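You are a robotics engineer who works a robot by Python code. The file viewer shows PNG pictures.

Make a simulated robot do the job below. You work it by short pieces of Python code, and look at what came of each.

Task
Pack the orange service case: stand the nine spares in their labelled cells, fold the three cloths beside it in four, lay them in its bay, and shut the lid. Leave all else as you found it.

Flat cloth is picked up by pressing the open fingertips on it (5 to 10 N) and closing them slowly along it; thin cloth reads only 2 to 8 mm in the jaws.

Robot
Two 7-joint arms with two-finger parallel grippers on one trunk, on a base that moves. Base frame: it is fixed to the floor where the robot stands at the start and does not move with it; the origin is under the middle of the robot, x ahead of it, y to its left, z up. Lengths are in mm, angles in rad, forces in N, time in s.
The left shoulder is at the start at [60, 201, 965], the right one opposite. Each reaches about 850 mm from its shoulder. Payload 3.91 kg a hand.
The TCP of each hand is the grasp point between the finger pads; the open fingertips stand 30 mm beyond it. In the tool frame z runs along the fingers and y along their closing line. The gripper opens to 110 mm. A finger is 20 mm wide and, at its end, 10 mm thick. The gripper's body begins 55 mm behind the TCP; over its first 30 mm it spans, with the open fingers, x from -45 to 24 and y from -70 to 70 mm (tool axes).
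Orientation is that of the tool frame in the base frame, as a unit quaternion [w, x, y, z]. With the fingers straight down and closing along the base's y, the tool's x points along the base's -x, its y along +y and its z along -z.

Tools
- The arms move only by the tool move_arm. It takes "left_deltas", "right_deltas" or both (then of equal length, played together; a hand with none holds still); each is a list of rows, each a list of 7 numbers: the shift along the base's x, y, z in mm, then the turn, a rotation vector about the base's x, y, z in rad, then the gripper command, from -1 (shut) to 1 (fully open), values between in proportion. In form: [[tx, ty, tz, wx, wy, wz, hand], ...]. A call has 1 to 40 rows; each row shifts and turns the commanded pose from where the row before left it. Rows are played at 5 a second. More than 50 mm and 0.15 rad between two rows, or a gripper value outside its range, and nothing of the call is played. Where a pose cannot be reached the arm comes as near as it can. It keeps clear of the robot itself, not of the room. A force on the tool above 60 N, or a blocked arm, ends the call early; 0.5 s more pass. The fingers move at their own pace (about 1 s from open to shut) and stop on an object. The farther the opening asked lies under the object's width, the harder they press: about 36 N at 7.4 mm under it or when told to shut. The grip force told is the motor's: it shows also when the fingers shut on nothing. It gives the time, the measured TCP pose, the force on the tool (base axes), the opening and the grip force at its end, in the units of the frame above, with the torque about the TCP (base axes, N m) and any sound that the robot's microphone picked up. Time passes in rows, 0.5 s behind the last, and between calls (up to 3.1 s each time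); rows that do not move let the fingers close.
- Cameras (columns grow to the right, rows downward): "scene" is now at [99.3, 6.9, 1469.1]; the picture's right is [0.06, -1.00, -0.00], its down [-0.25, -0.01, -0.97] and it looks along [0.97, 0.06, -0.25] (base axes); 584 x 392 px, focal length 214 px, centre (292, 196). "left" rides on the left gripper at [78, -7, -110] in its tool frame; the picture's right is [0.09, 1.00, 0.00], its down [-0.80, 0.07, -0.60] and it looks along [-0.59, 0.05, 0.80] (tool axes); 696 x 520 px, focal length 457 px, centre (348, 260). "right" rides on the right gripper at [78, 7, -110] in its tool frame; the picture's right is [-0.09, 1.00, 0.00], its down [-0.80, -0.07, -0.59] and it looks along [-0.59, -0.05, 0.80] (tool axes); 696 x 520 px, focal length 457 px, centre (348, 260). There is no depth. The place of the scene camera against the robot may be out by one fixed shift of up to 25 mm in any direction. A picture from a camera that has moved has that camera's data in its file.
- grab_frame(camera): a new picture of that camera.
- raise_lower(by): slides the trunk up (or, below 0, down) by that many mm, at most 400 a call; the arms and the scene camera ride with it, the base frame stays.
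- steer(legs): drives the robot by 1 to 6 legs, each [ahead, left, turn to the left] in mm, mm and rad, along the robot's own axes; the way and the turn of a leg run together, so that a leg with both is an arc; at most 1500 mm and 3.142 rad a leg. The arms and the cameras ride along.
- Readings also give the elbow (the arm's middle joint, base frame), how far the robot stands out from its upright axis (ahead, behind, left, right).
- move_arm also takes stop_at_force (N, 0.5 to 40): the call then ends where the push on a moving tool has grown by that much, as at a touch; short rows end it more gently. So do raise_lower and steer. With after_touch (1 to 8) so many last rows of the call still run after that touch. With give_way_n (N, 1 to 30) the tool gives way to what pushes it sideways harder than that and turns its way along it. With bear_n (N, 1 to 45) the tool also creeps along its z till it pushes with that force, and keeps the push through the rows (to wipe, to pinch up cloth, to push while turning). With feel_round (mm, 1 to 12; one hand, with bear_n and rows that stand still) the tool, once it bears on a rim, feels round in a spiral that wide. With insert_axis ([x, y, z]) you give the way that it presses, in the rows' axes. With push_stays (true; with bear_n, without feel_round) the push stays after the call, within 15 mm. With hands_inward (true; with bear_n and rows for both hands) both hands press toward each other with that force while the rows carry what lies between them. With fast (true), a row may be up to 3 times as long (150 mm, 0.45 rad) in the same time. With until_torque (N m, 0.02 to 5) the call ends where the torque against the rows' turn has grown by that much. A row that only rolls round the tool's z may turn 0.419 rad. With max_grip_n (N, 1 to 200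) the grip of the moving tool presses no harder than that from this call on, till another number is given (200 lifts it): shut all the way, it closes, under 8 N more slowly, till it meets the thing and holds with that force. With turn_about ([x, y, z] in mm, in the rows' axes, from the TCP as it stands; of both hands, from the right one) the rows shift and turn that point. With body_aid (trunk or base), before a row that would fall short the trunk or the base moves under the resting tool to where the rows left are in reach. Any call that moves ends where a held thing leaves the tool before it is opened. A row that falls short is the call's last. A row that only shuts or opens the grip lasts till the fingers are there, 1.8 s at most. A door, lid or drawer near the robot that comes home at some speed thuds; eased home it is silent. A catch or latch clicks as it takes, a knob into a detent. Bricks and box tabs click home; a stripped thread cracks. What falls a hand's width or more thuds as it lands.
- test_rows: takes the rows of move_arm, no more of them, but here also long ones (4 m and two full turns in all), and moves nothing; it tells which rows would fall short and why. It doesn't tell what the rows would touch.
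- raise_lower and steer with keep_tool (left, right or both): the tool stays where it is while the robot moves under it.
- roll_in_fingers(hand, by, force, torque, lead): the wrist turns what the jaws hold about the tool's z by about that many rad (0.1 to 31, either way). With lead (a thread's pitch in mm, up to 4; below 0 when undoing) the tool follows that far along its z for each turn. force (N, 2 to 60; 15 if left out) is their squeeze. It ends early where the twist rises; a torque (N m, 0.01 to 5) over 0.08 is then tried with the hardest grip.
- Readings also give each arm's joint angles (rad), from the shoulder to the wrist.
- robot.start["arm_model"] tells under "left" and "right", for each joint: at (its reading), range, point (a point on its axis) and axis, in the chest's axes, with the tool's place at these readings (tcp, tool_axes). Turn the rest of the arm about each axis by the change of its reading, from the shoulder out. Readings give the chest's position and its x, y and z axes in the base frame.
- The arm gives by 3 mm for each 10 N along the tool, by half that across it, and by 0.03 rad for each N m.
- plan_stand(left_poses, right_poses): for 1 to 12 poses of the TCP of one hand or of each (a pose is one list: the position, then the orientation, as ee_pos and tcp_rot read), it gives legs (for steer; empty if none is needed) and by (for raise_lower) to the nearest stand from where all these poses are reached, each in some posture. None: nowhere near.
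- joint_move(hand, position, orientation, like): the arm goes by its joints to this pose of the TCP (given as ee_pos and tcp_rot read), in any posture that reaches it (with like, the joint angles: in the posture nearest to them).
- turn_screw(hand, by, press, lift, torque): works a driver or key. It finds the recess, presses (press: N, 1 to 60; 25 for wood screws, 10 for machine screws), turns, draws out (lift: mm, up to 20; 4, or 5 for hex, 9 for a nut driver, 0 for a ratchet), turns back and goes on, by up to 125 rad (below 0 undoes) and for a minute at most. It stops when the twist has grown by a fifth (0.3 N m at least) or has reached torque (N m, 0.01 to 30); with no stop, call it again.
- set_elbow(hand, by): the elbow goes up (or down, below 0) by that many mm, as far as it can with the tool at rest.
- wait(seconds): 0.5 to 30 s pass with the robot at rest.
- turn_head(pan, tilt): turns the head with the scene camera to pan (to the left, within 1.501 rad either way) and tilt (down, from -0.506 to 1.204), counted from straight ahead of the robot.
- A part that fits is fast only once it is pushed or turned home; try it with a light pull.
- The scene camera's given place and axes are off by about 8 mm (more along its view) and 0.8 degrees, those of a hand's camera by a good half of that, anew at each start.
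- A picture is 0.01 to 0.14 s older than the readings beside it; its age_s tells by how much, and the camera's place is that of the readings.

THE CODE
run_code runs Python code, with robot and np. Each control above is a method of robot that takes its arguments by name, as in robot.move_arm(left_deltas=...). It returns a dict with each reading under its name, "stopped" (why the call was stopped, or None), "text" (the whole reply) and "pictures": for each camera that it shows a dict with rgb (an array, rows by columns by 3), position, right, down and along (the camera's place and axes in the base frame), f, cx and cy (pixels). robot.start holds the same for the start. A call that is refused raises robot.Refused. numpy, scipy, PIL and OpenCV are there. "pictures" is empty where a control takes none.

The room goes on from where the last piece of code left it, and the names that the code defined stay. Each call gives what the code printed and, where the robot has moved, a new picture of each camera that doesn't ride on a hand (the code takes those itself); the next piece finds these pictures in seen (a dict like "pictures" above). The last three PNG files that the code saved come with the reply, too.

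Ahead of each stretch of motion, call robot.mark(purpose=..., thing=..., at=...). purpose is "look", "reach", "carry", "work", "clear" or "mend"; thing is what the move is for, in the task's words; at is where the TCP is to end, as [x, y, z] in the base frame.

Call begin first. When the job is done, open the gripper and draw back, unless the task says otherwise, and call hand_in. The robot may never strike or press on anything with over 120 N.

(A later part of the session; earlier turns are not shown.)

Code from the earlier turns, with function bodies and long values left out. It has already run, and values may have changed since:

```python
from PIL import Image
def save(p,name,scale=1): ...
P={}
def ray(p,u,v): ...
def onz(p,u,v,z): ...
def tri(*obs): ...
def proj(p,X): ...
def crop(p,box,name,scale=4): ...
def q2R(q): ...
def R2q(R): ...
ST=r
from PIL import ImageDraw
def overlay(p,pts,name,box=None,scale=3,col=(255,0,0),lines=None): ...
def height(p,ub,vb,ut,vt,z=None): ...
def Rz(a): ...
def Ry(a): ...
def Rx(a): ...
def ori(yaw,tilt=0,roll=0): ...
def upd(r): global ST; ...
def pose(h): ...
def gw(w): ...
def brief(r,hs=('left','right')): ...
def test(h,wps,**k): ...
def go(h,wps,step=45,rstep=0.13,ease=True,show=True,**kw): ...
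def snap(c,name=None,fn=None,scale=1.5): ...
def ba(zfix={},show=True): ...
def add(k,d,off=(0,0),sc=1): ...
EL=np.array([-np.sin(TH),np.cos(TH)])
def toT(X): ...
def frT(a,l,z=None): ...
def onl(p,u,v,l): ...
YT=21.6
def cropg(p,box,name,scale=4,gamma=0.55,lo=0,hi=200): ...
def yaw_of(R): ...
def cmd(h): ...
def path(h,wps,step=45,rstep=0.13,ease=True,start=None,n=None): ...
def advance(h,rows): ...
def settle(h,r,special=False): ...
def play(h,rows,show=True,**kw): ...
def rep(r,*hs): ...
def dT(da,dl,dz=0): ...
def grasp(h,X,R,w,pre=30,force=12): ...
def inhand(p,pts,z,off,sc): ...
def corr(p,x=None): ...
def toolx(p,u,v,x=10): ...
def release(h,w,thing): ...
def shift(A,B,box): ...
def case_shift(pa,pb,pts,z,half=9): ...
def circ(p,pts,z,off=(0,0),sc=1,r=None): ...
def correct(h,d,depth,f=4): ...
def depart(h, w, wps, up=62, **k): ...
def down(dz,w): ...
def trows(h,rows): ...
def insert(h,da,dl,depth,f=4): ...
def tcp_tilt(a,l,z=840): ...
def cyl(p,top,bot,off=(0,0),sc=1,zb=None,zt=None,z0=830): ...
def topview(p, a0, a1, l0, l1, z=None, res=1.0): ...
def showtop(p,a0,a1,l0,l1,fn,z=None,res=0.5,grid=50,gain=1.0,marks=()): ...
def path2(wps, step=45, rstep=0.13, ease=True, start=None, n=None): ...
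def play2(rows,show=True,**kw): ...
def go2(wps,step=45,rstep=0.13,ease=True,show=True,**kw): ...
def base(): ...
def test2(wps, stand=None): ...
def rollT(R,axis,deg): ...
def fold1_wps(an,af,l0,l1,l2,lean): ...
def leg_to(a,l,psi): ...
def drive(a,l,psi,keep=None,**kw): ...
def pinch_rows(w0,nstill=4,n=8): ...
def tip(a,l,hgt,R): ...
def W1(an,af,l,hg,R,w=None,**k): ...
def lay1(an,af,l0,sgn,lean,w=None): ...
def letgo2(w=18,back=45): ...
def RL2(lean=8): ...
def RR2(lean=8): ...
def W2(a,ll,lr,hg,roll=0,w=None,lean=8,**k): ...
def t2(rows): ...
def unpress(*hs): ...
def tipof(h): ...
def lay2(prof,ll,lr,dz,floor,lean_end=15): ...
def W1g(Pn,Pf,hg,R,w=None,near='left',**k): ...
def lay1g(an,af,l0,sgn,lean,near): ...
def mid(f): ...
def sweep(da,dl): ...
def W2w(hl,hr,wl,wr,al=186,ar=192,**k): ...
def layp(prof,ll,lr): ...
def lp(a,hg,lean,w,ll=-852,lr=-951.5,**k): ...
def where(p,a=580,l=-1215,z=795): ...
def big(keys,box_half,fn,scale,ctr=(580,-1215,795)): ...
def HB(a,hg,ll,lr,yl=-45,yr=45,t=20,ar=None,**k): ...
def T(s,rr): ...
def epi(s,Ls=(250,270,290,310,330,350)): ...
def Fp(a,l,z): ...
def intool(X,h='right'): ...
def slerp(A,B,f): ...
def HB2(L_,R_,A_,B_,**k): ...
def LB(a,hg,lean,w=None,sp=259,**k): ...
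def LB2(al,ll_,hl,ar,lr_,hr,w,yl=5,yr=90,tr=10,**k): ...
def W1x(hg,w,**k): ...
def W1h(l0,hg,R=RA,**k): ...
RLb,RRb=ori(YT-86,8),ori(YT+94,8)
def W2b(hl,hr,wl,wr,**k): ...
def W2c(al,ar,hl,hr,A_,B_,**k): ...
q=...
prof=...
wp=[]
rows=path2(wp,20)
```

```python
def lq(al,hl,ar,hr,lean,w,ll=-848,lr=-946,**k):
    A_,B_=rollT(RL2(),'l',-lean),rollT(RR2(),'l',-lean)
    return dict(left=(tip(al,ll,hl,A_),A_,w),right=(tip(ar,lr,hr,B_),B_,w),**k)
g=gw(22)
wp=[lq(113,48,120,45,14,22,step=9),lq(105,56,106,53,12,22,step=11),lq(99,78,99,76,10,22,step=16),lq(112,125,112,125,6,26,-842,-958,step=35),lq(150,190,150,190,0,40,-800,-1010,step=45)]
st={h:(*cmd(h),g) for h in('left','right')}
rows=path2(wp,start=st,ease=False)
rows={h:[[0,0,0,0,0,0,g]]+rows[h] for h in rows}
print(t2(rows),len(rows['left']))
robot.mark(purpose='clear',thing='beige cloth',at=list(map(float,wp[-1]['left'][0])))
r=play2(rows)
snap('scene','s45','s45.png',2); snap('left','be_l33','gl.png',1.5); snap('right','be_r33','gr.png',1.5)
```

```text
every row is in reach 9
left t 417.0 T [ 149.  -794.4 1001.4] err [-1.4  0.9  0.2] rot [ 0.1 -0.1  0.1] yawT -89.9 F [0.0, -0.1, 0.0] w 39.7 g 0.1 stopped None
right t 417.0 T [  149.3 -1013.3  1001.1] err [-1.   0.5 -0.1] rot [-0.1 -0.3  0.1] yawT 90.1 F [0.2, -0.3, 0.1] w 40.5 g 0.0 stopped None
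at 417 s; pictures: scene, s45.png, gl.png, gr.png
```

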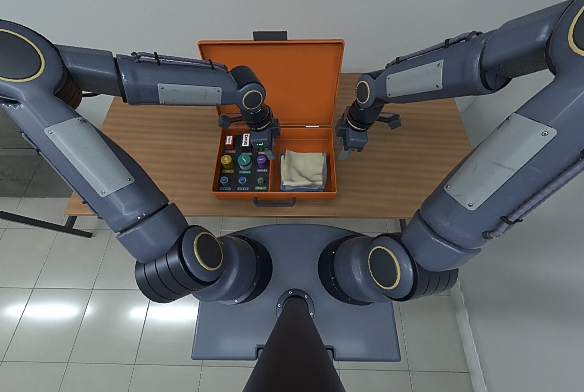

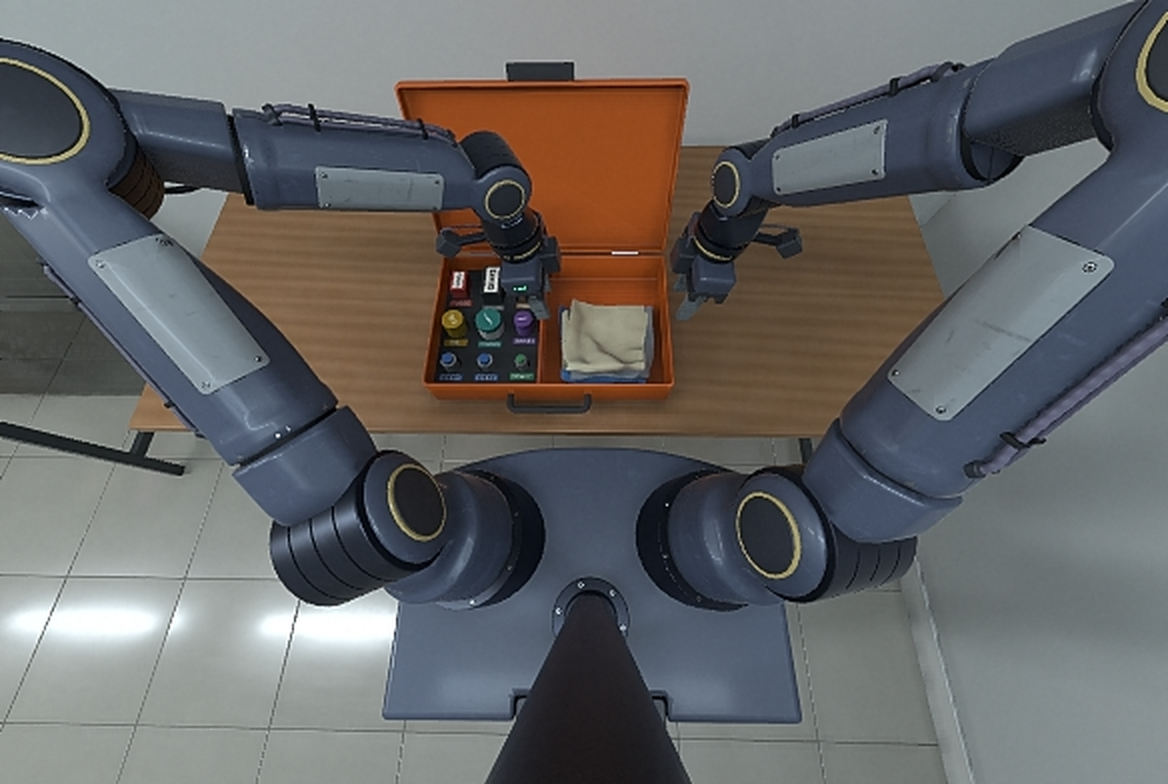

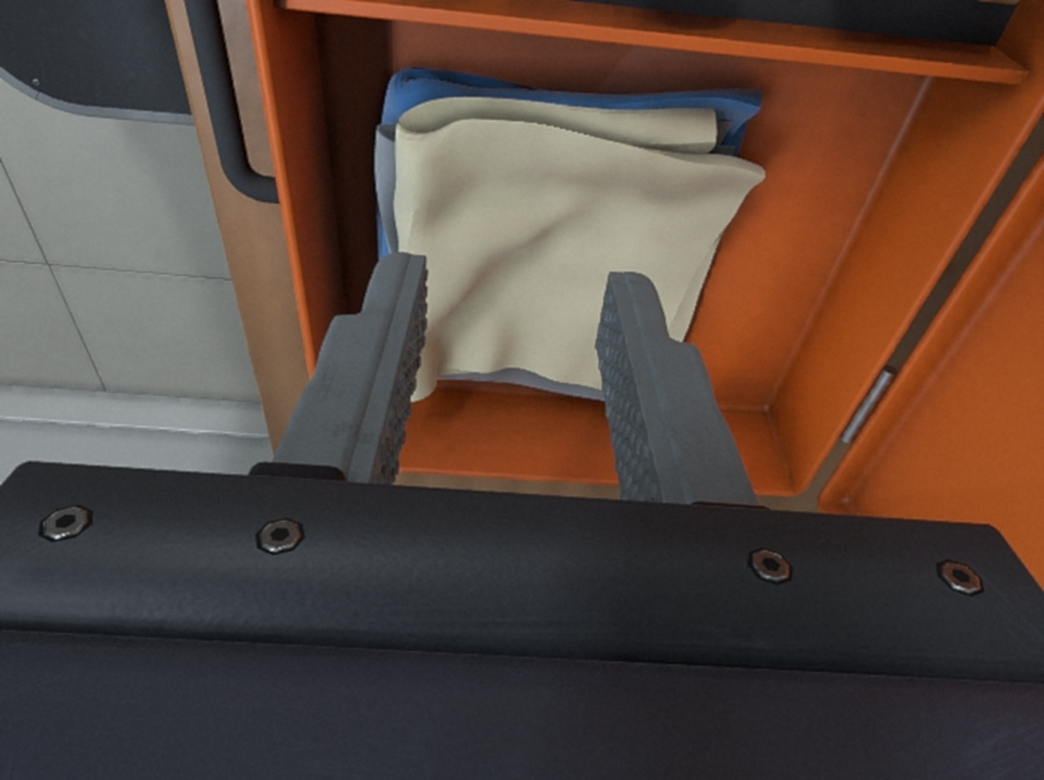

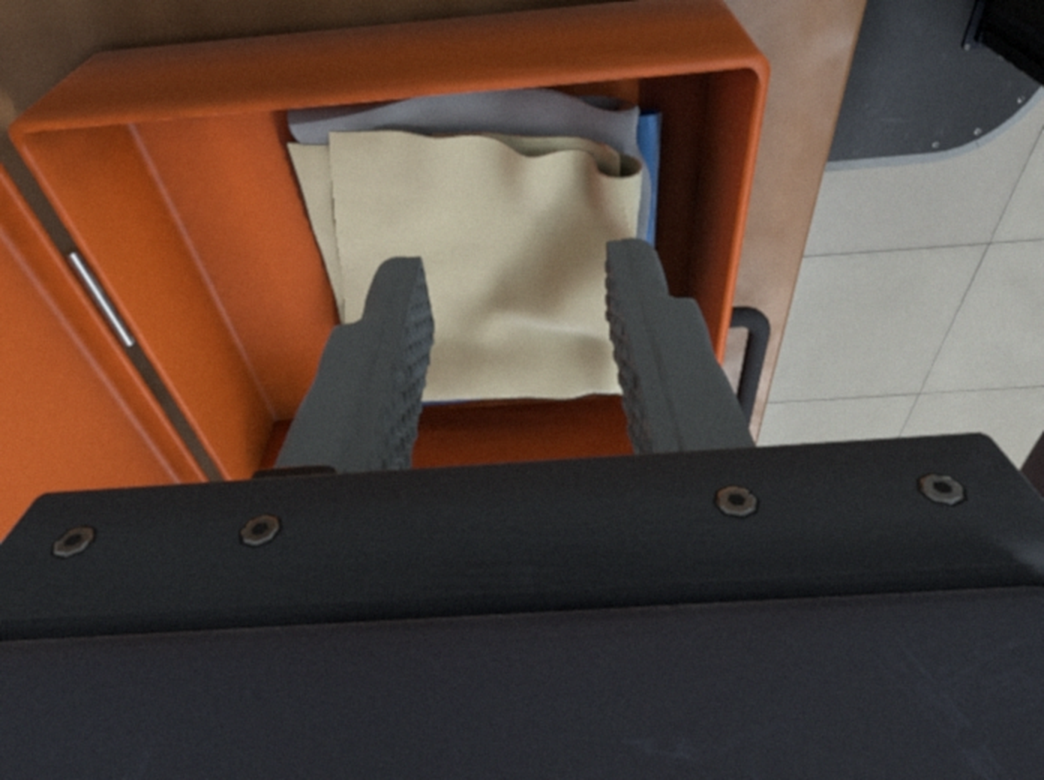

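```python
r33,l33,q=P['be_r33'],P['be_l33'],P['s45']
for nm,a,b in [('front right loop',(r33,622/1.5,176/1.5),(l33,424/1.5,399/1.5)),('front left',(r33,620/1.5,395/1.5),(l33,397/1.5,126/1.5))]:
    X,e=tri(a,b); print(nm,toT(X),e)
print('rear right top',toT(onz(r33,330/1.5,132/1.5,812)),'2nd',toT(onz(r33,288/1.5,143/1.5,808)))
print('rear left top',toT(onz(l33,765/1.5,175/1.5,818)),'2nd',toT(onz(l33,716/1.5,111/1.5,812)))
cropg(r33,(170,40,470,290),'c1.png',4,1.0,20,220)
cropg(q,(190,20,355,215),'c2.png',6,1.0,0,230)
print({k:toT(np.array(P[k]['position'])).round() for k in ('s22','s45','s24','s39','s1','s4','s6','s7','s12','scene0')})
```

```text
front right loop [ 110.3 -968.7  838.7] [0.1, 0.1]
front left [ 103.2 -825.4  823. ] [4.1, 4.1]
rear right top [ 232.2 -986.3  812. ] 2nd [ 253.1 -981.5  808. ]
rear left top [ 258.6 -834.7  818. ] 2nd [ 231.1 -811.5  812. ]
{'s22': array([-218., -861., 1542.]), 's45': array([-217., -872., 1542.]), 's24': array([ -148., -1195.,  1542.]), 's39': array([ -147., -1198.,  1542.]), 's1': array([-331., -307., 1409.]), 's4': array([ -72., -436., 1543.]), 's6': array([ -72., -436., 1542.]), 's7': array([-217., -401., 1543.]), 's12': array([-216., -403., 1542.]), 'scene0': array([-311., -307., 1469.])}
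at 417 s; pictures: c1.png, c2.png
```

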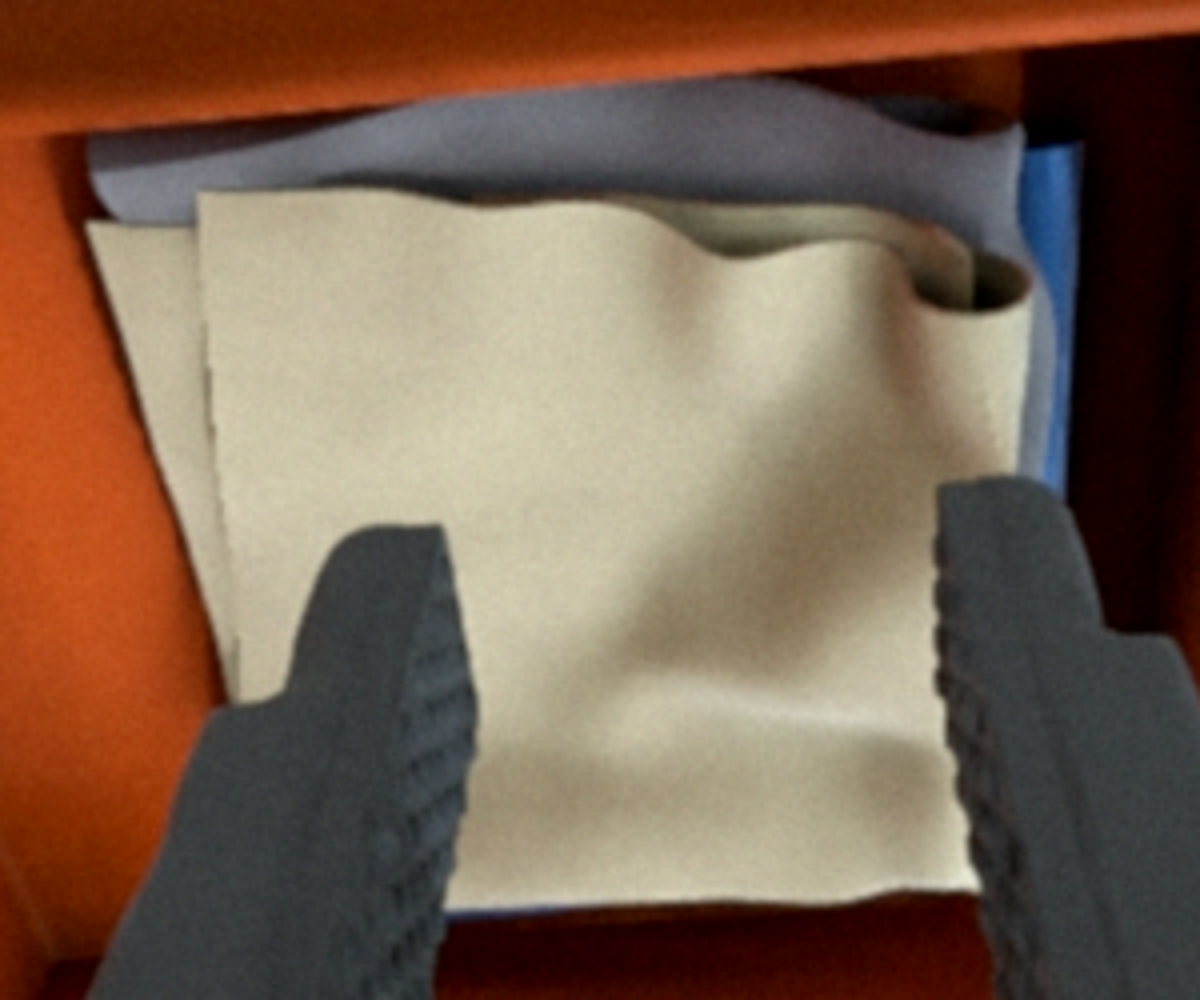

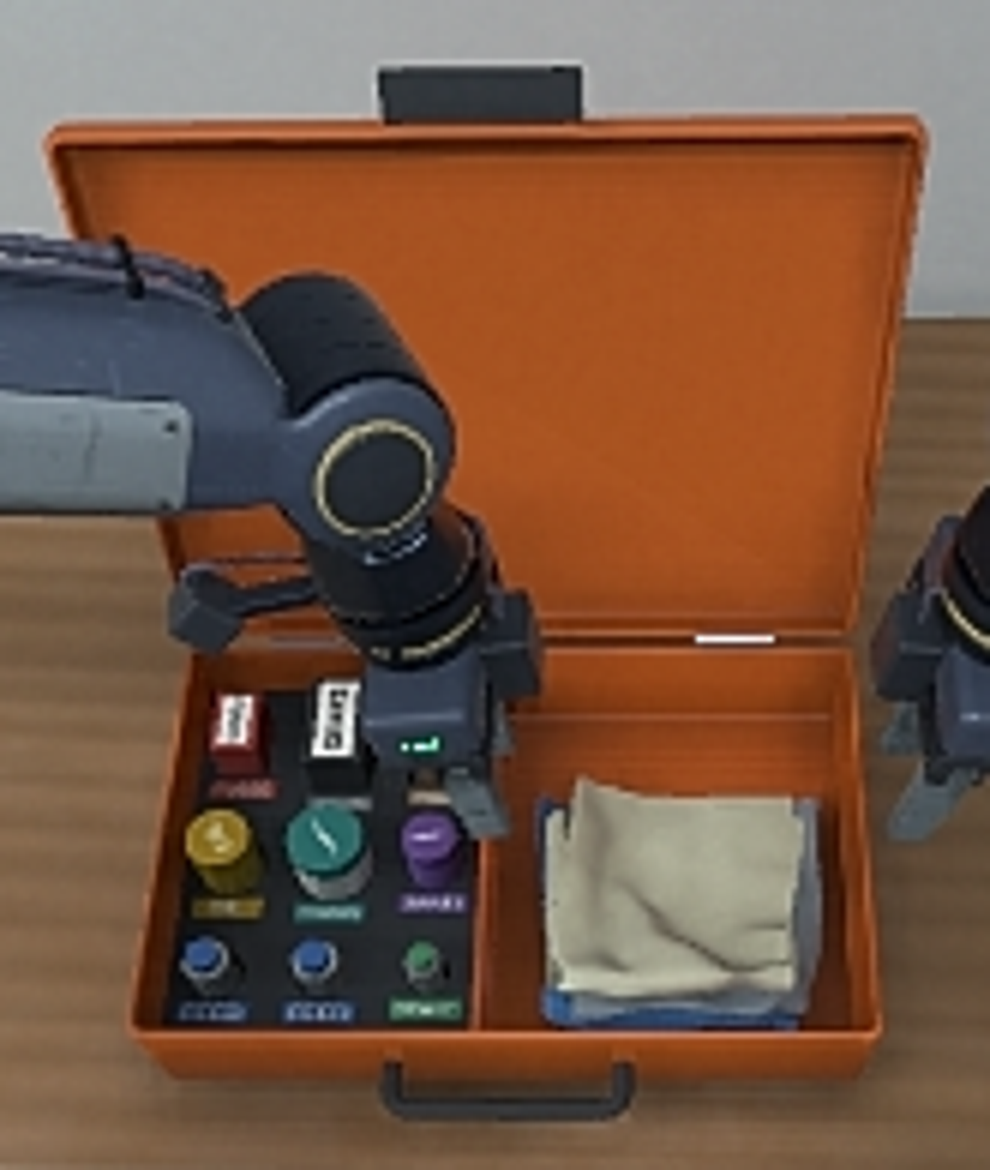

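```python
X,e=tri((l33,765/1.5,175/1.5),(q,190+582/6,20+778/6)); print('rear left top',toT(X),e)
def cr(k,box,fn,s): cropg(P[k],box,fn,s,1.0,0,230)
ims=[]
for k in ('s22','s39','s12','s4'):
    p=P[k]; u,v=proj(p,frT(455,-793,1115))[:2]; b=(int(u-36),int(v-18),int(u+36),int(v+18))
    im=Image.fromarray(p['rgb']).crop(b).resize((720,360),Image.LANCZOS); ImageDraw.Draw(im).text((3,3),k+str(b),fill=(255,255,0)); ims.append(im)
o=Image.new('RGB',(1440,720))
for i,im in enumerate(ims): o.paste(im,((i%2)*720,(i//2)*360))
o.save('c1.png')
for k,p in P.items():
    if p.get('cam','scene')!='scene' or k in('left0','right0'):
        X=frT(455,-793,1115); u,v=proj(p,X)[:2]; d=X-np.array(p['position'])
        if 0<u<696 and 0<v<320 and d@np.array(p['along'])>0: print(k,round(u),round(v),round(np.linalg.norm(d)),toT(np.array(p['position'])))
```

```text
rear left top [ 270.5 -846.4  798.4] [3.9, 3.9]
be_r11 179 171 773 [  316.7 -1533.5   942.4]
be_r12 179 171 773 [  316.7 -1533.5   942.4]
be_r13 168 230 709 [  296.7 -1455.9   921. ]
be_r14 168 230 709 [  296.7 -1455.9   921. ]
be_r15 169 239 699 [  294.1 -1441.9   912.3]
be_r16 169 235 691 [  297.8 -1436.9   918.8]
at 417 s; pictures: c1.png
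```

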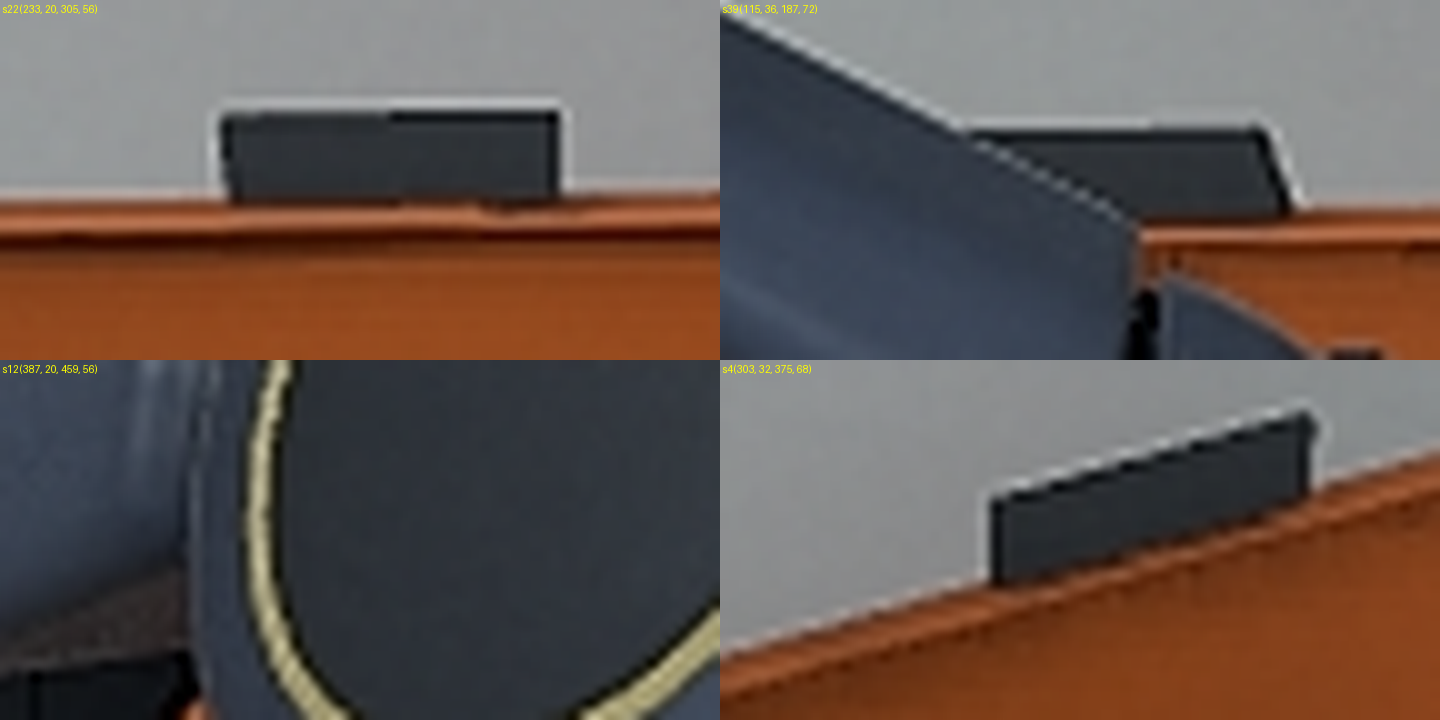

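```python
s22,s39,s4,s24,s45=P['s22'],P['s39'],P['s4'],P['s24'],P['s45']
def t_(nm,*o):
    X,e=tri(*o); print(nm,toT(X),e); return toT(X)
t_('tab top right',(s22,233+55.9,20+11.1),(s39,115+54.5,36+12.8))
t_('tab top right3',(s22,233+55.9,20+11.1),(s39,115+54.5,36+12.8),(s4,303+58.8,32+5.2))
t_('tab base right',(s22,233+55.9,20+20.0),(s39,115+57.3,36+21.2))
t_('tab top left',(s22,233+22.0,20+11.6),(s24,271/2,97/2))
t_('tab top left',(s22,233+22.0,20+11.6),(s4,303+27.1,32+13.8))
t_('lid top right',(s45,190+925/6,20+122/6),(P['s25'],232.3,57.2))
t_('lid top left',(s45,190+47/6,20+135/6),(P['s25'],80.6,60))
# hinge pin seen by both hand cameras
t_('pin right end',(l33,847/1.5,441/1.5),(r33,75/1.5,255/1.5))
t_('pin left end',(l33,889/1.5,373/1.5),(r33,129/1.5,345/1.5))
t_('rim rear right',(l33,803/1.5,495/1.5),(r33,12/1.5,130/1.5))
t_('rim front right',(r33,765/1.5,62/1.5),(s45,190+880/6,20+1033/6))
cropg(l33,(500,60,696,345),'c1.png',4,0.8,0,200); cropg(P['s25'],(70,40,260,150),'c2.png',7,1.0,0,230)
```

```text
tab top right [ 456.5 -852.3 1132.8] [1.5, 1.5]
tab top right3 [ 449.7 -854.8 1138.2] [2.6, 2.6, 2.1]
tab base right [ 448.5 -852.1 1113.6] [1.0, 1.0]
tab top left [ 459.5 -752.7 1130.1] [1.2, 1.2]
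tab top left [ 447.2 -755.  1140.7] [1.5, 1.5]
lid top right [  451.5 -1023.3  1112. ] [1.0, 1.0]
lid top left [ 444.  -584.1 1108.5] [1.1, 1.1]
pin right end [ 338.8 -962.1  854.6] [0.3, 0.3]
pin left end [ 339.5 -912.8  854.2] [1.1, 1.1]
rim rear right [  335.2 -1014.    852. ] [0.1, 0.1]
rim front right [   65.  -1020.3   863. ] [3.1, 3.1]
at 417 s; pictures: c1.png, c2.png
```

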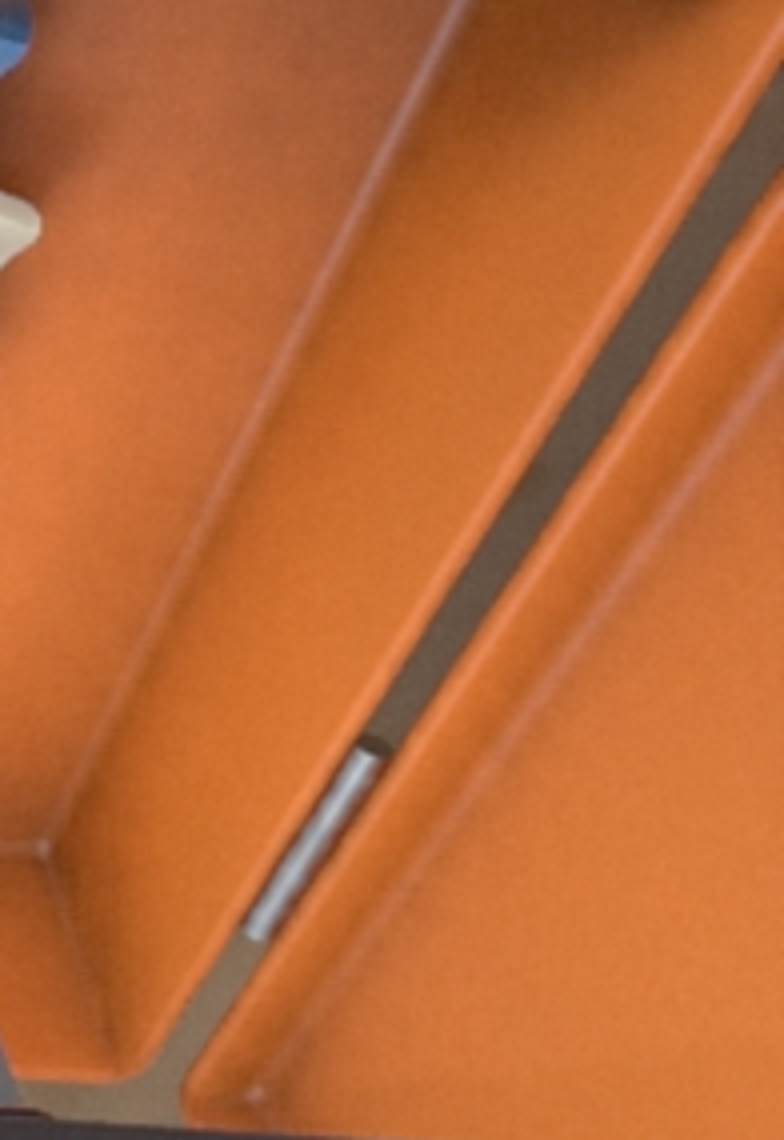

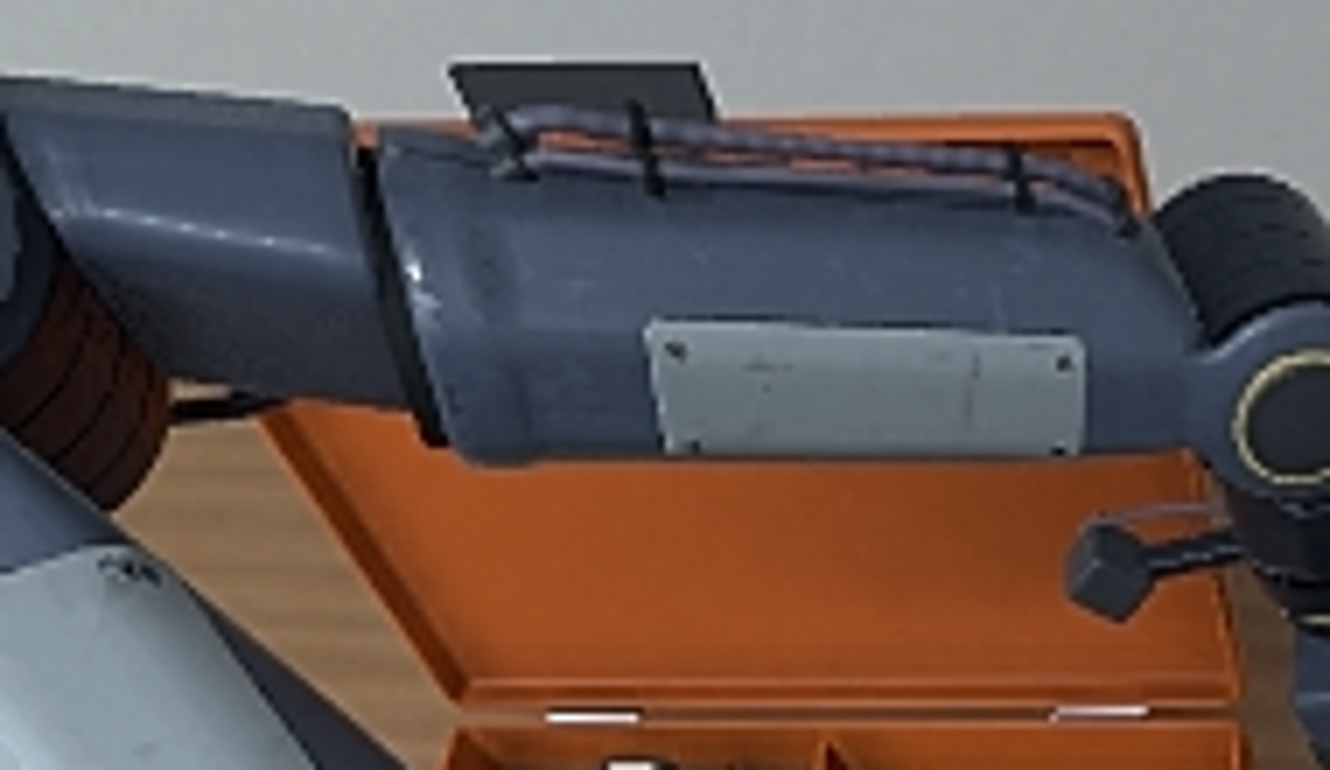

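```python
HG=np.array([339.5,852.]); Ls=-1016.; DL=17.; RAD=243.
def lidpose(th,tau,lt,nt,rad=None):
    t=np.radians(th); ta=np.radians(tau); rad=rad or RAD
    er=dT(-np.cos(t),0,np.sin(t)); en=dT(np.sin(t),0,np.cos(t)); el=dT(0,1,0)
    er,en,el=map(np.array,(er,en,el))
    z=np.cos(ta)*el-np.sin(ta)*en; x=-er; y=np.cross(z,x); R=np.c_[x,y,z]
    tipc=frT(HG[0],lt,HG[1])+rad*er+nt*en
    return tipc-30*z,R
def straddle(th,tau,s,c):
    ta=np.radians(tau); z=np.array([np.cos(ta),-np.sin(ta)]); y=np.array([np.sin(ta),np.cos(ta)])
    if tau>=0:
        w=(DL+2*c+s*np.sin(ta))/np.cos(ta); ctr=np.array([Ls,-c])+s*z+w/2*y
    else:
        w=(DL+2*c-s*np.sin(ta))/np.cos(ta); ctr=np.array([Ls,DL+c])+s*z-w/2*y
    p,R=lidpose(th,tau,*ctr); return (p,R,w)
pre=(*lidpose(111,-10,Ls-45,DL/2-5),60)
Rmid=slerp(cmd('right')[1],pre[1],0.5)
wR=[(frT(270,-1075,1020)-30*Rmid[:,2],Rmid,55),pre]
arc=[straddle(th,tau,s,3.5) for th,tau,s in [(111,-10,20),(100,-6,20),(90,0,20),(75,7,20),(60,15,19),(45,23,18),(30,31,16),(15,40,14),(4,45,12)]]
print([round(a[2]) for a in arc]); print(toT(pre[0]))
print(test('right',wR+arc))
RLr=ori(YT-90,8)
wp=[dict(left=(tip(140,-640,205,RLr),RLr,60),right=wR[0]),dict(left=(tip(140,-470,200,RLr),RLr,80),right=wR[1])]
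rows=path2(wp,42,rstep=0.14); print(t2(rows),len(rows['left']))
```

```text
[28, 26, 24, 27, 30, 34, 38, 43, 46]
[  425.  -1090.5  1079.5]
every row is in reach
every row is in reach 12
at 417 s; pictures: scene
```

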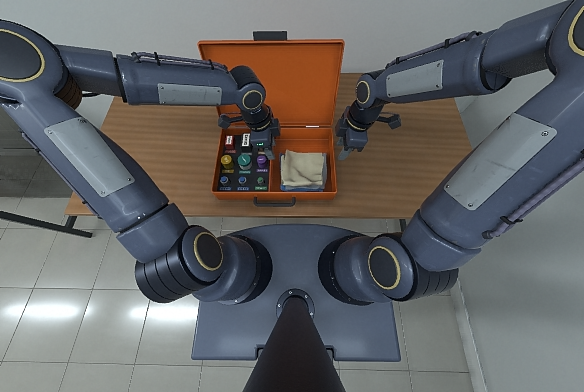

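```python
robot.mark(purpose='reach',thing='lid',at=list(map(float,pre[0])))
r=play2(rows)
snap('scene','s46','s46.png',2); snap('right','lid_r1','gr.png',2); snap('left','lid_l1','gl.png',2)
```

```text
left t 420.0 T [ 139.5 -464.3 1010.7] err [-1.1  1.2 -0.5] rot [-0.2 -0.1 -0. ] yawT -90.0 F [0.0, 0.1, -0.1] w 78.6 g 0.0 stopped None
right t 420.0 T [  424.2 -1089.1  1078.7] err [-1.3  1.  -0.8] rot [-0.  -0.   0.2] yawT 79.5 F [-0.5, -0.4, 0.2] w 59.5 g 0.1 stopped None
at 420 s; pictures: scene, s46.png, gr.png, gl.png
```

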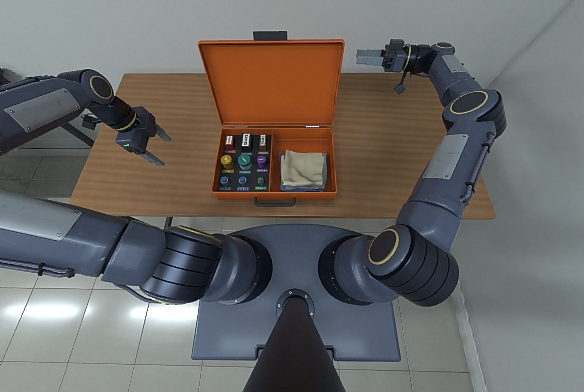

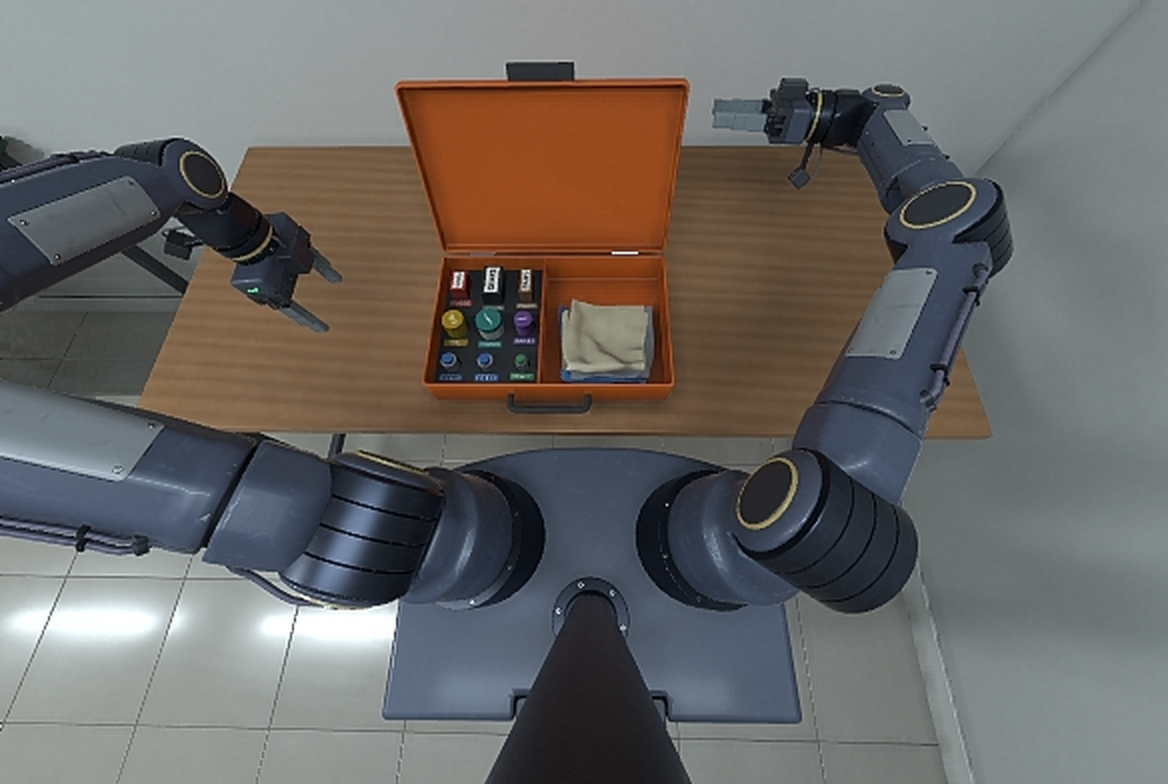

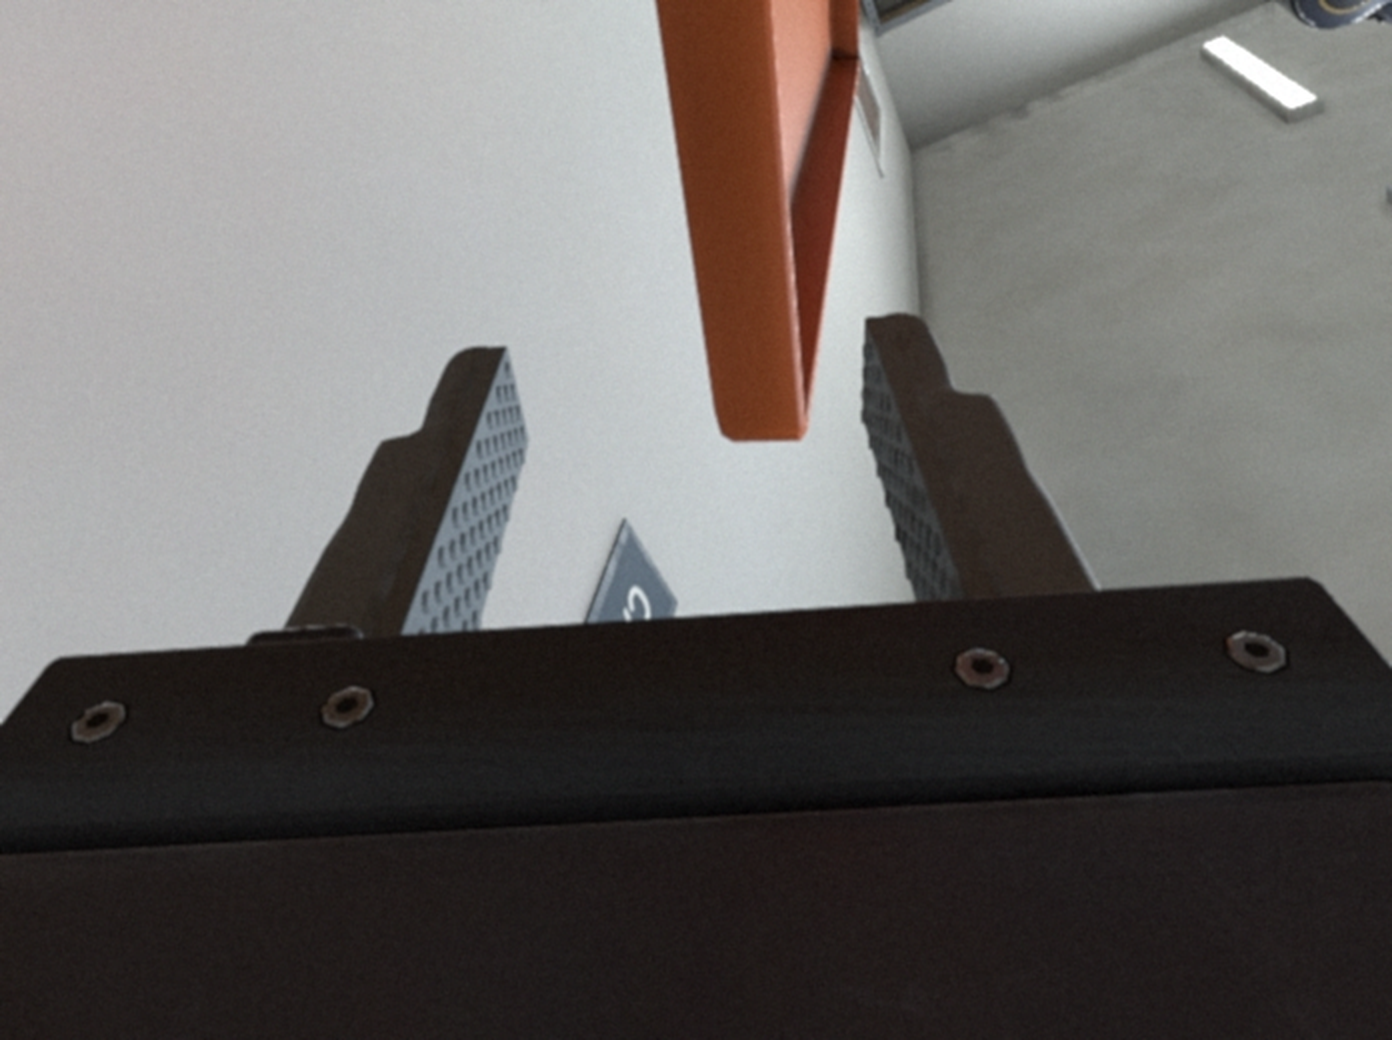

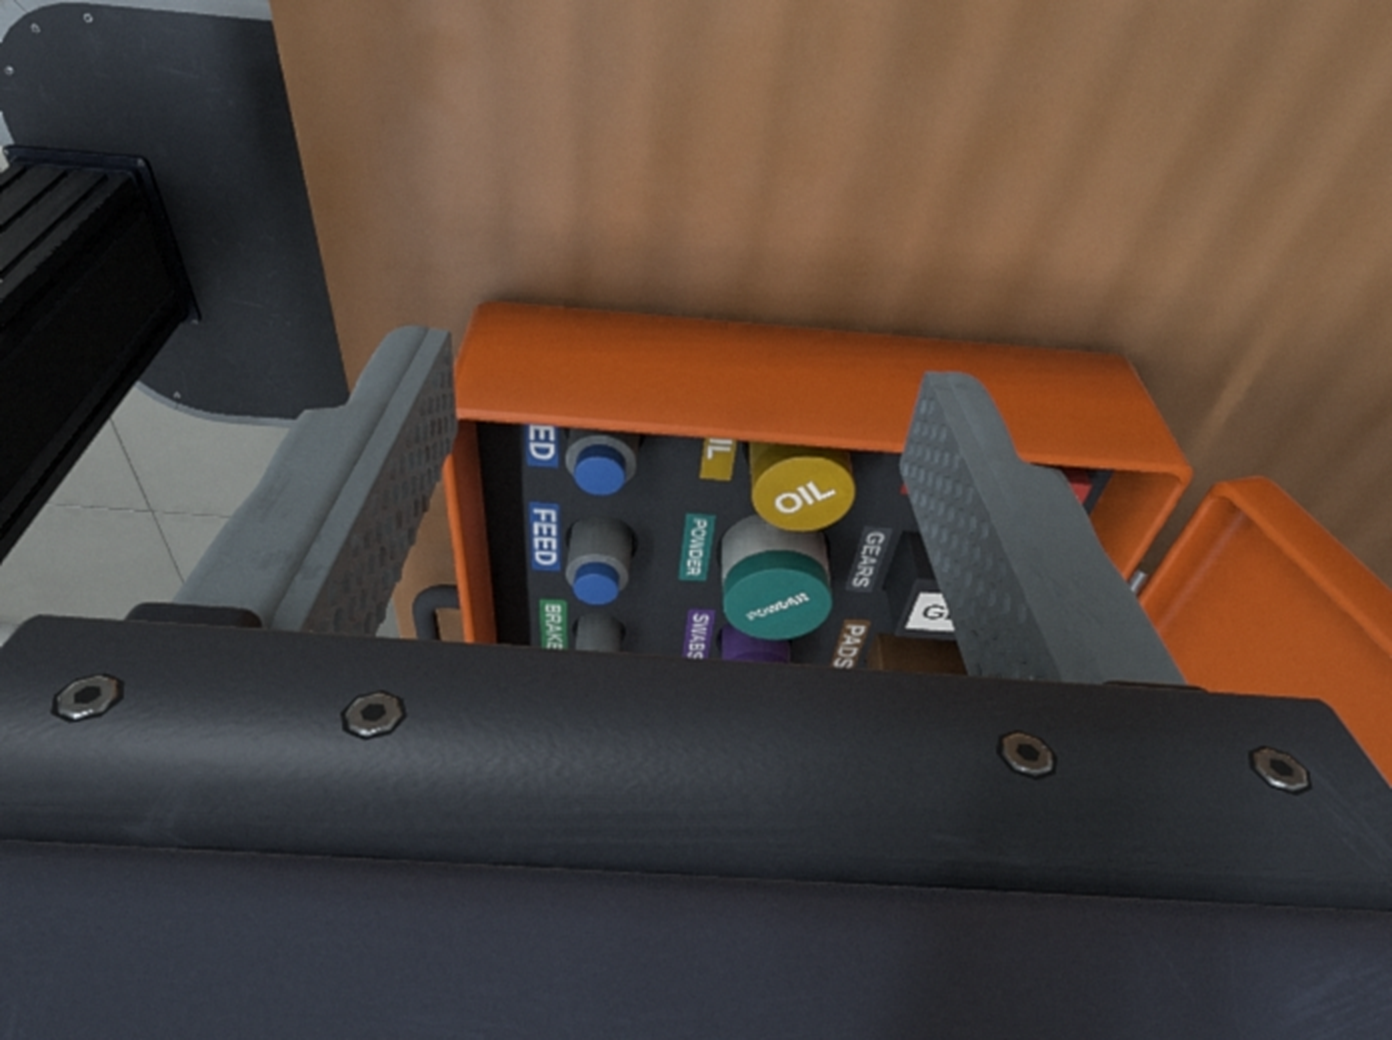

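```python
p=P['lid_r1']
def on_l(p,u,v,l):
    o,d=ray(p,u,v); lo=toT(o)[1]; dl=d[:2]@EL; return toT(o+d*(l-lo)/dl)
for L_ in (-1012,-1016,-1020):
    pts={k:on_l(p,u/2,v/2,L_) for k,(u,v) in dict(rim0=(773,0),rim1=(804,425),out0=(657,0),out1=(718,425),end=(765,440)).items()}
    d=pts['rim1']-pts['rim0']; th=np.degrees(np.arctan2(d[2],-d[0])); t=np.radians(th); en=np.array([np.sin(t),np.cos(t)]); er=np.array([-np.cos(t),np.sin(t)])
    print(L_,round(th,1),{k:(round((v[[0,2]]-HG)@er,1),round((v[[0,2]]-HG)@en,1)) for k,v in pts.items()},pts['rim1'])
X,e=tri((p,804/2,438/2),(P['s46'],689/2,83/2)); print('corner',toT(X),e)
for z in (846,850,854):
    print(z,[toT(onz(r33,u/1.5,v/1.5,z)) for u,v in [(30,126),(400,92),(745,58)]],[toT(onz(l33,u/1.5,v/1.5,z)) for u,v in [(430,474),(795,497)]])
for a,b in [((r33,16/1.5,130/1.5),(l33,801/1.5,494/1.5))]:
    print(toT(tri(a,b)[0]))
ll1=P['lid_l1']
print('left wall top',[toT(onz(ll1,u/2,v/2,850)) for u,v in [(457,412),(1190,468)]],'bottom',[toT(onz(ll1,u/2,v/2,778)) for u,v in [(478,305),(1125,355)]])
print('right wall bottom',[toT(onz(r33,u/1.5,v/1.5,778)) for u,v in [(95,53),(640,2)]])
cropg(r33,(0,0,530,130),'c1.png',2.7,0.8,0,200)
```

```text
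-1012 108.4 {'rim0': (np.float64(188.1), np.float64(0.2)), 'rim1': (np.float64(275.4), np.float64(0.2)), 'out0': (np.float64(185.8), np.float64(21.1)), 'out1': (np.float64(274.8), np.float64(20.6)), 'end': (np.float64(279.3), np.float64(9.8))} [  426.8 -1012.   1113.2]
-1016 108.5 {'rim0': (np.float64(187.6), np.float64(-0.5)), 'rim1': (np.float64(273.1), np.float64(-0.5)), 'out0': (np.float64(185.3), np.float64(20.0)), 'out1': (np.float64(272.4), np.float64(19.4)), 'end': (np.float64(276.8), np.float64(8.8))} [  425.7 -1016.   1111.1]
-1020 108.5 {'rim0': (np.float64(187.2), np.float64(-0.9)), 'rim1': (np.float64(270.7), np.float64(-0.9)), 'out0': (np.float64(184.9), np.float64(19.1)), 'out1': (np.float64(270.1), np.float64(18.4)), 'end': (np.float64(274.3), np.float64(8.1))} [  424.5 -1020.   1109. ]
corner [  429.3 -1017.2  1119.1] [5.1, 5.1]
846 [array([  332.4, -1012.6,   846. ]), array([  192.1, -1012.6,   846. ]), array([   68.7, -1013.5,   846. ])] [array([  114.2, -1024.2,   846. ]), array([  335.6, -1023.8,   846. ])]
850 [array([  329.4, -1014. ,   850. ]), array([  191.3, -1014.1,   850. ]), array([   69.8, -1014.9,   850. ])] [array([  114.7, -1019.1,   850. ]), array([  332.5, -1018.8,   850. ])]
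854 [array([  326.4, -1015.5,   854. ]), array([  190.6, -1015.6,   854. ]), array([   71. , -1016.4,   854. ])] [array([  115.1, -1014.1,   854. ]), array([  329.5, -1013.7,   854. ])]
[  334.  -1013.6   851.6]
left wall top [array([  62.7, -580.2,  850. ]), array([ 334. , -580.1,  850. ])] bottom [array([  57., -581.,  778.]), array([ 332.4, -579.2,  778. ])]
right wall bottom [array([  335.9, -1016.4,   778. ]), array([   96.6, -1015.7,   778. ])]
at 420 s; pictures: c1.png
```

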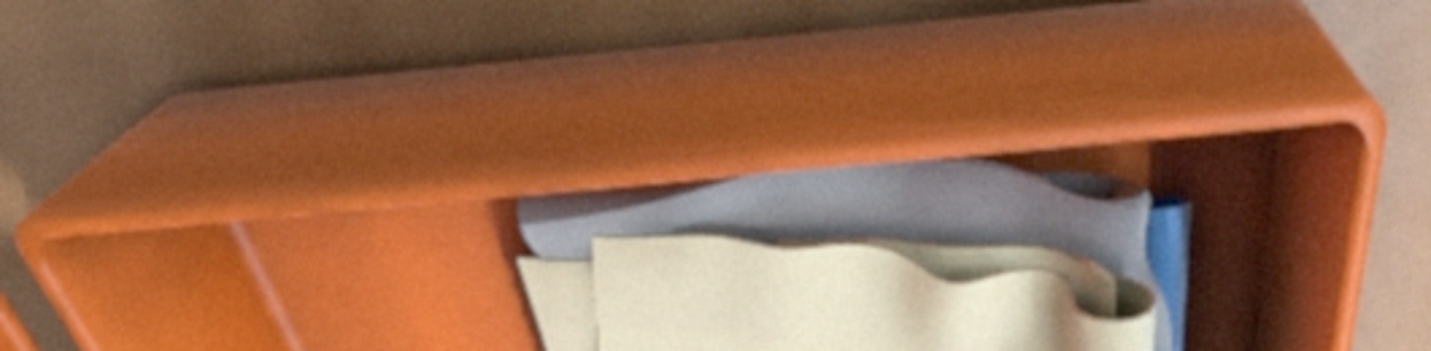

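```python
DL=20.; Ls=-1016.5
def arcpts(ths,c=3.0):
    out=[]
    for th in ths:
        tau=np.interp(th,[4,15,30,45,60,75,90,100,108.4],[45,40,31,23,15,7,0,-6,-10]); s=np.interp(th,[4,30,75,109],[12,16,20,20])
        out.append(straddle(th,tau,s,c))
    return out
ins=straddle(108.4,-10,20,6)
mid=(*lidpose(108.4,-10,Ls-12,DL/2-2),44)
wps=[mid,ins]
robot.mark(purpose='reach',thing='lid',at=list(map(float,ins[0])))
r=go('right',wps,step=20,show=False)
wps=arcpts([106,101,96,91,86,81,76,71])
robot.mark(purpose='work',thing='lid',at=list(map(float,wps[-1][0])))
r=go('right',wps,step=20,rstep=0.12)
print(r['text'][-400:])
snap('right','lid_r2','gr.png',1.5)
```

```text
right t 424.2 T [  271.8 -1023.1  1085. ] err [-1.5  0.8 -1.1] rot [0.1 0.3 0.2] yawT 99.8 F [-0.5, -0.5, 0.3] w 29.0 g 0.1 stopped None
6, -2.384]
right_elbow: [784.0, -786.0, 1242.0]
right joints allow a turn about the tool's z of: [5.585, -1.571]
trunk travel left (down, up): [-583.0, 7.0]
robot x, y, heading: [357.3, -501.1, 0.382]
stands out: [610.0, 290.0, 530.0, 500.0]
chest position: [357.4, -497.9, 1138.9]
chest axes: [[0.9266, 0.376, -0.002], [-0.376, 0.9266, -0.0002], [0.0018, 0.001, 1.0]]
head pan, tilt: [-0.002, 1.197]
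at 424 s; pictures: scene, gr.png
```

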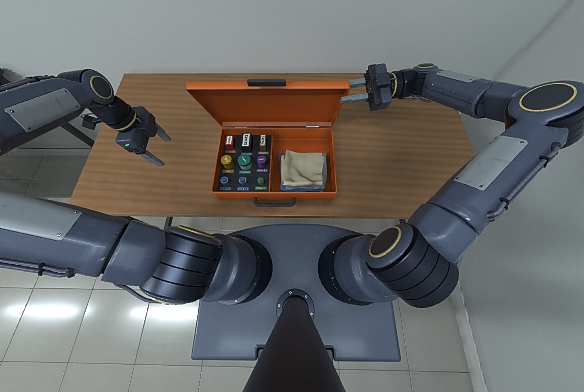

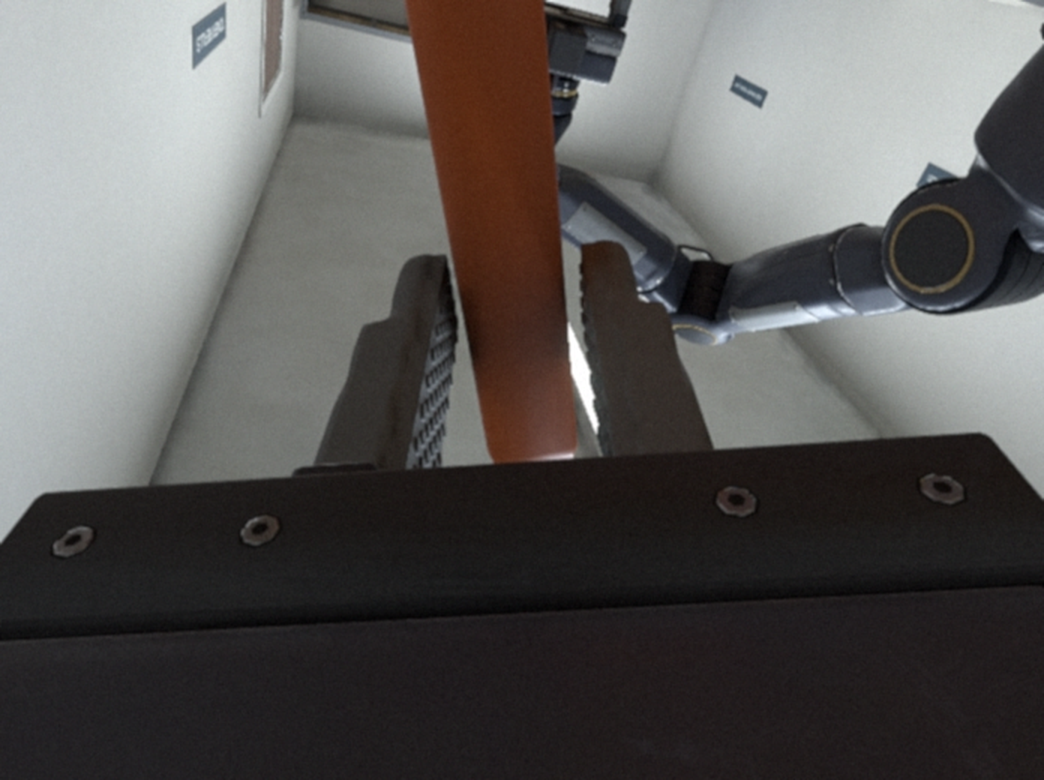

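```python
wps=arcpts([66,61,56,51,46,41,36,31,26,21,16,11,7])
print(test('right',wps,step=22,rstep=0.12))
robot.mark(purpose='work',thing='lid',at=list(map(float,wps[-1][0])))
r=go('right',wps,step=22,rstep=0.12)
print([k for k in r if 'sound' in k], r.get('sound'))
snap('right','lid_r3','gr.png',1.5); snap('left','lid_l3','gl.png',1.3)
```

```text
every row is in reach
right t 427.3 T [  100.7 -1012.3   906.5] err [-0.9  0.1 -1.3] rot [ 0.  -0.   0.2] yawT -187.0 F [0.4, -1.2, -2.1] w 49.0 g 0.9 stopped None
[] None
at 427 s; pictures: scene, gr.png, gl.png
```

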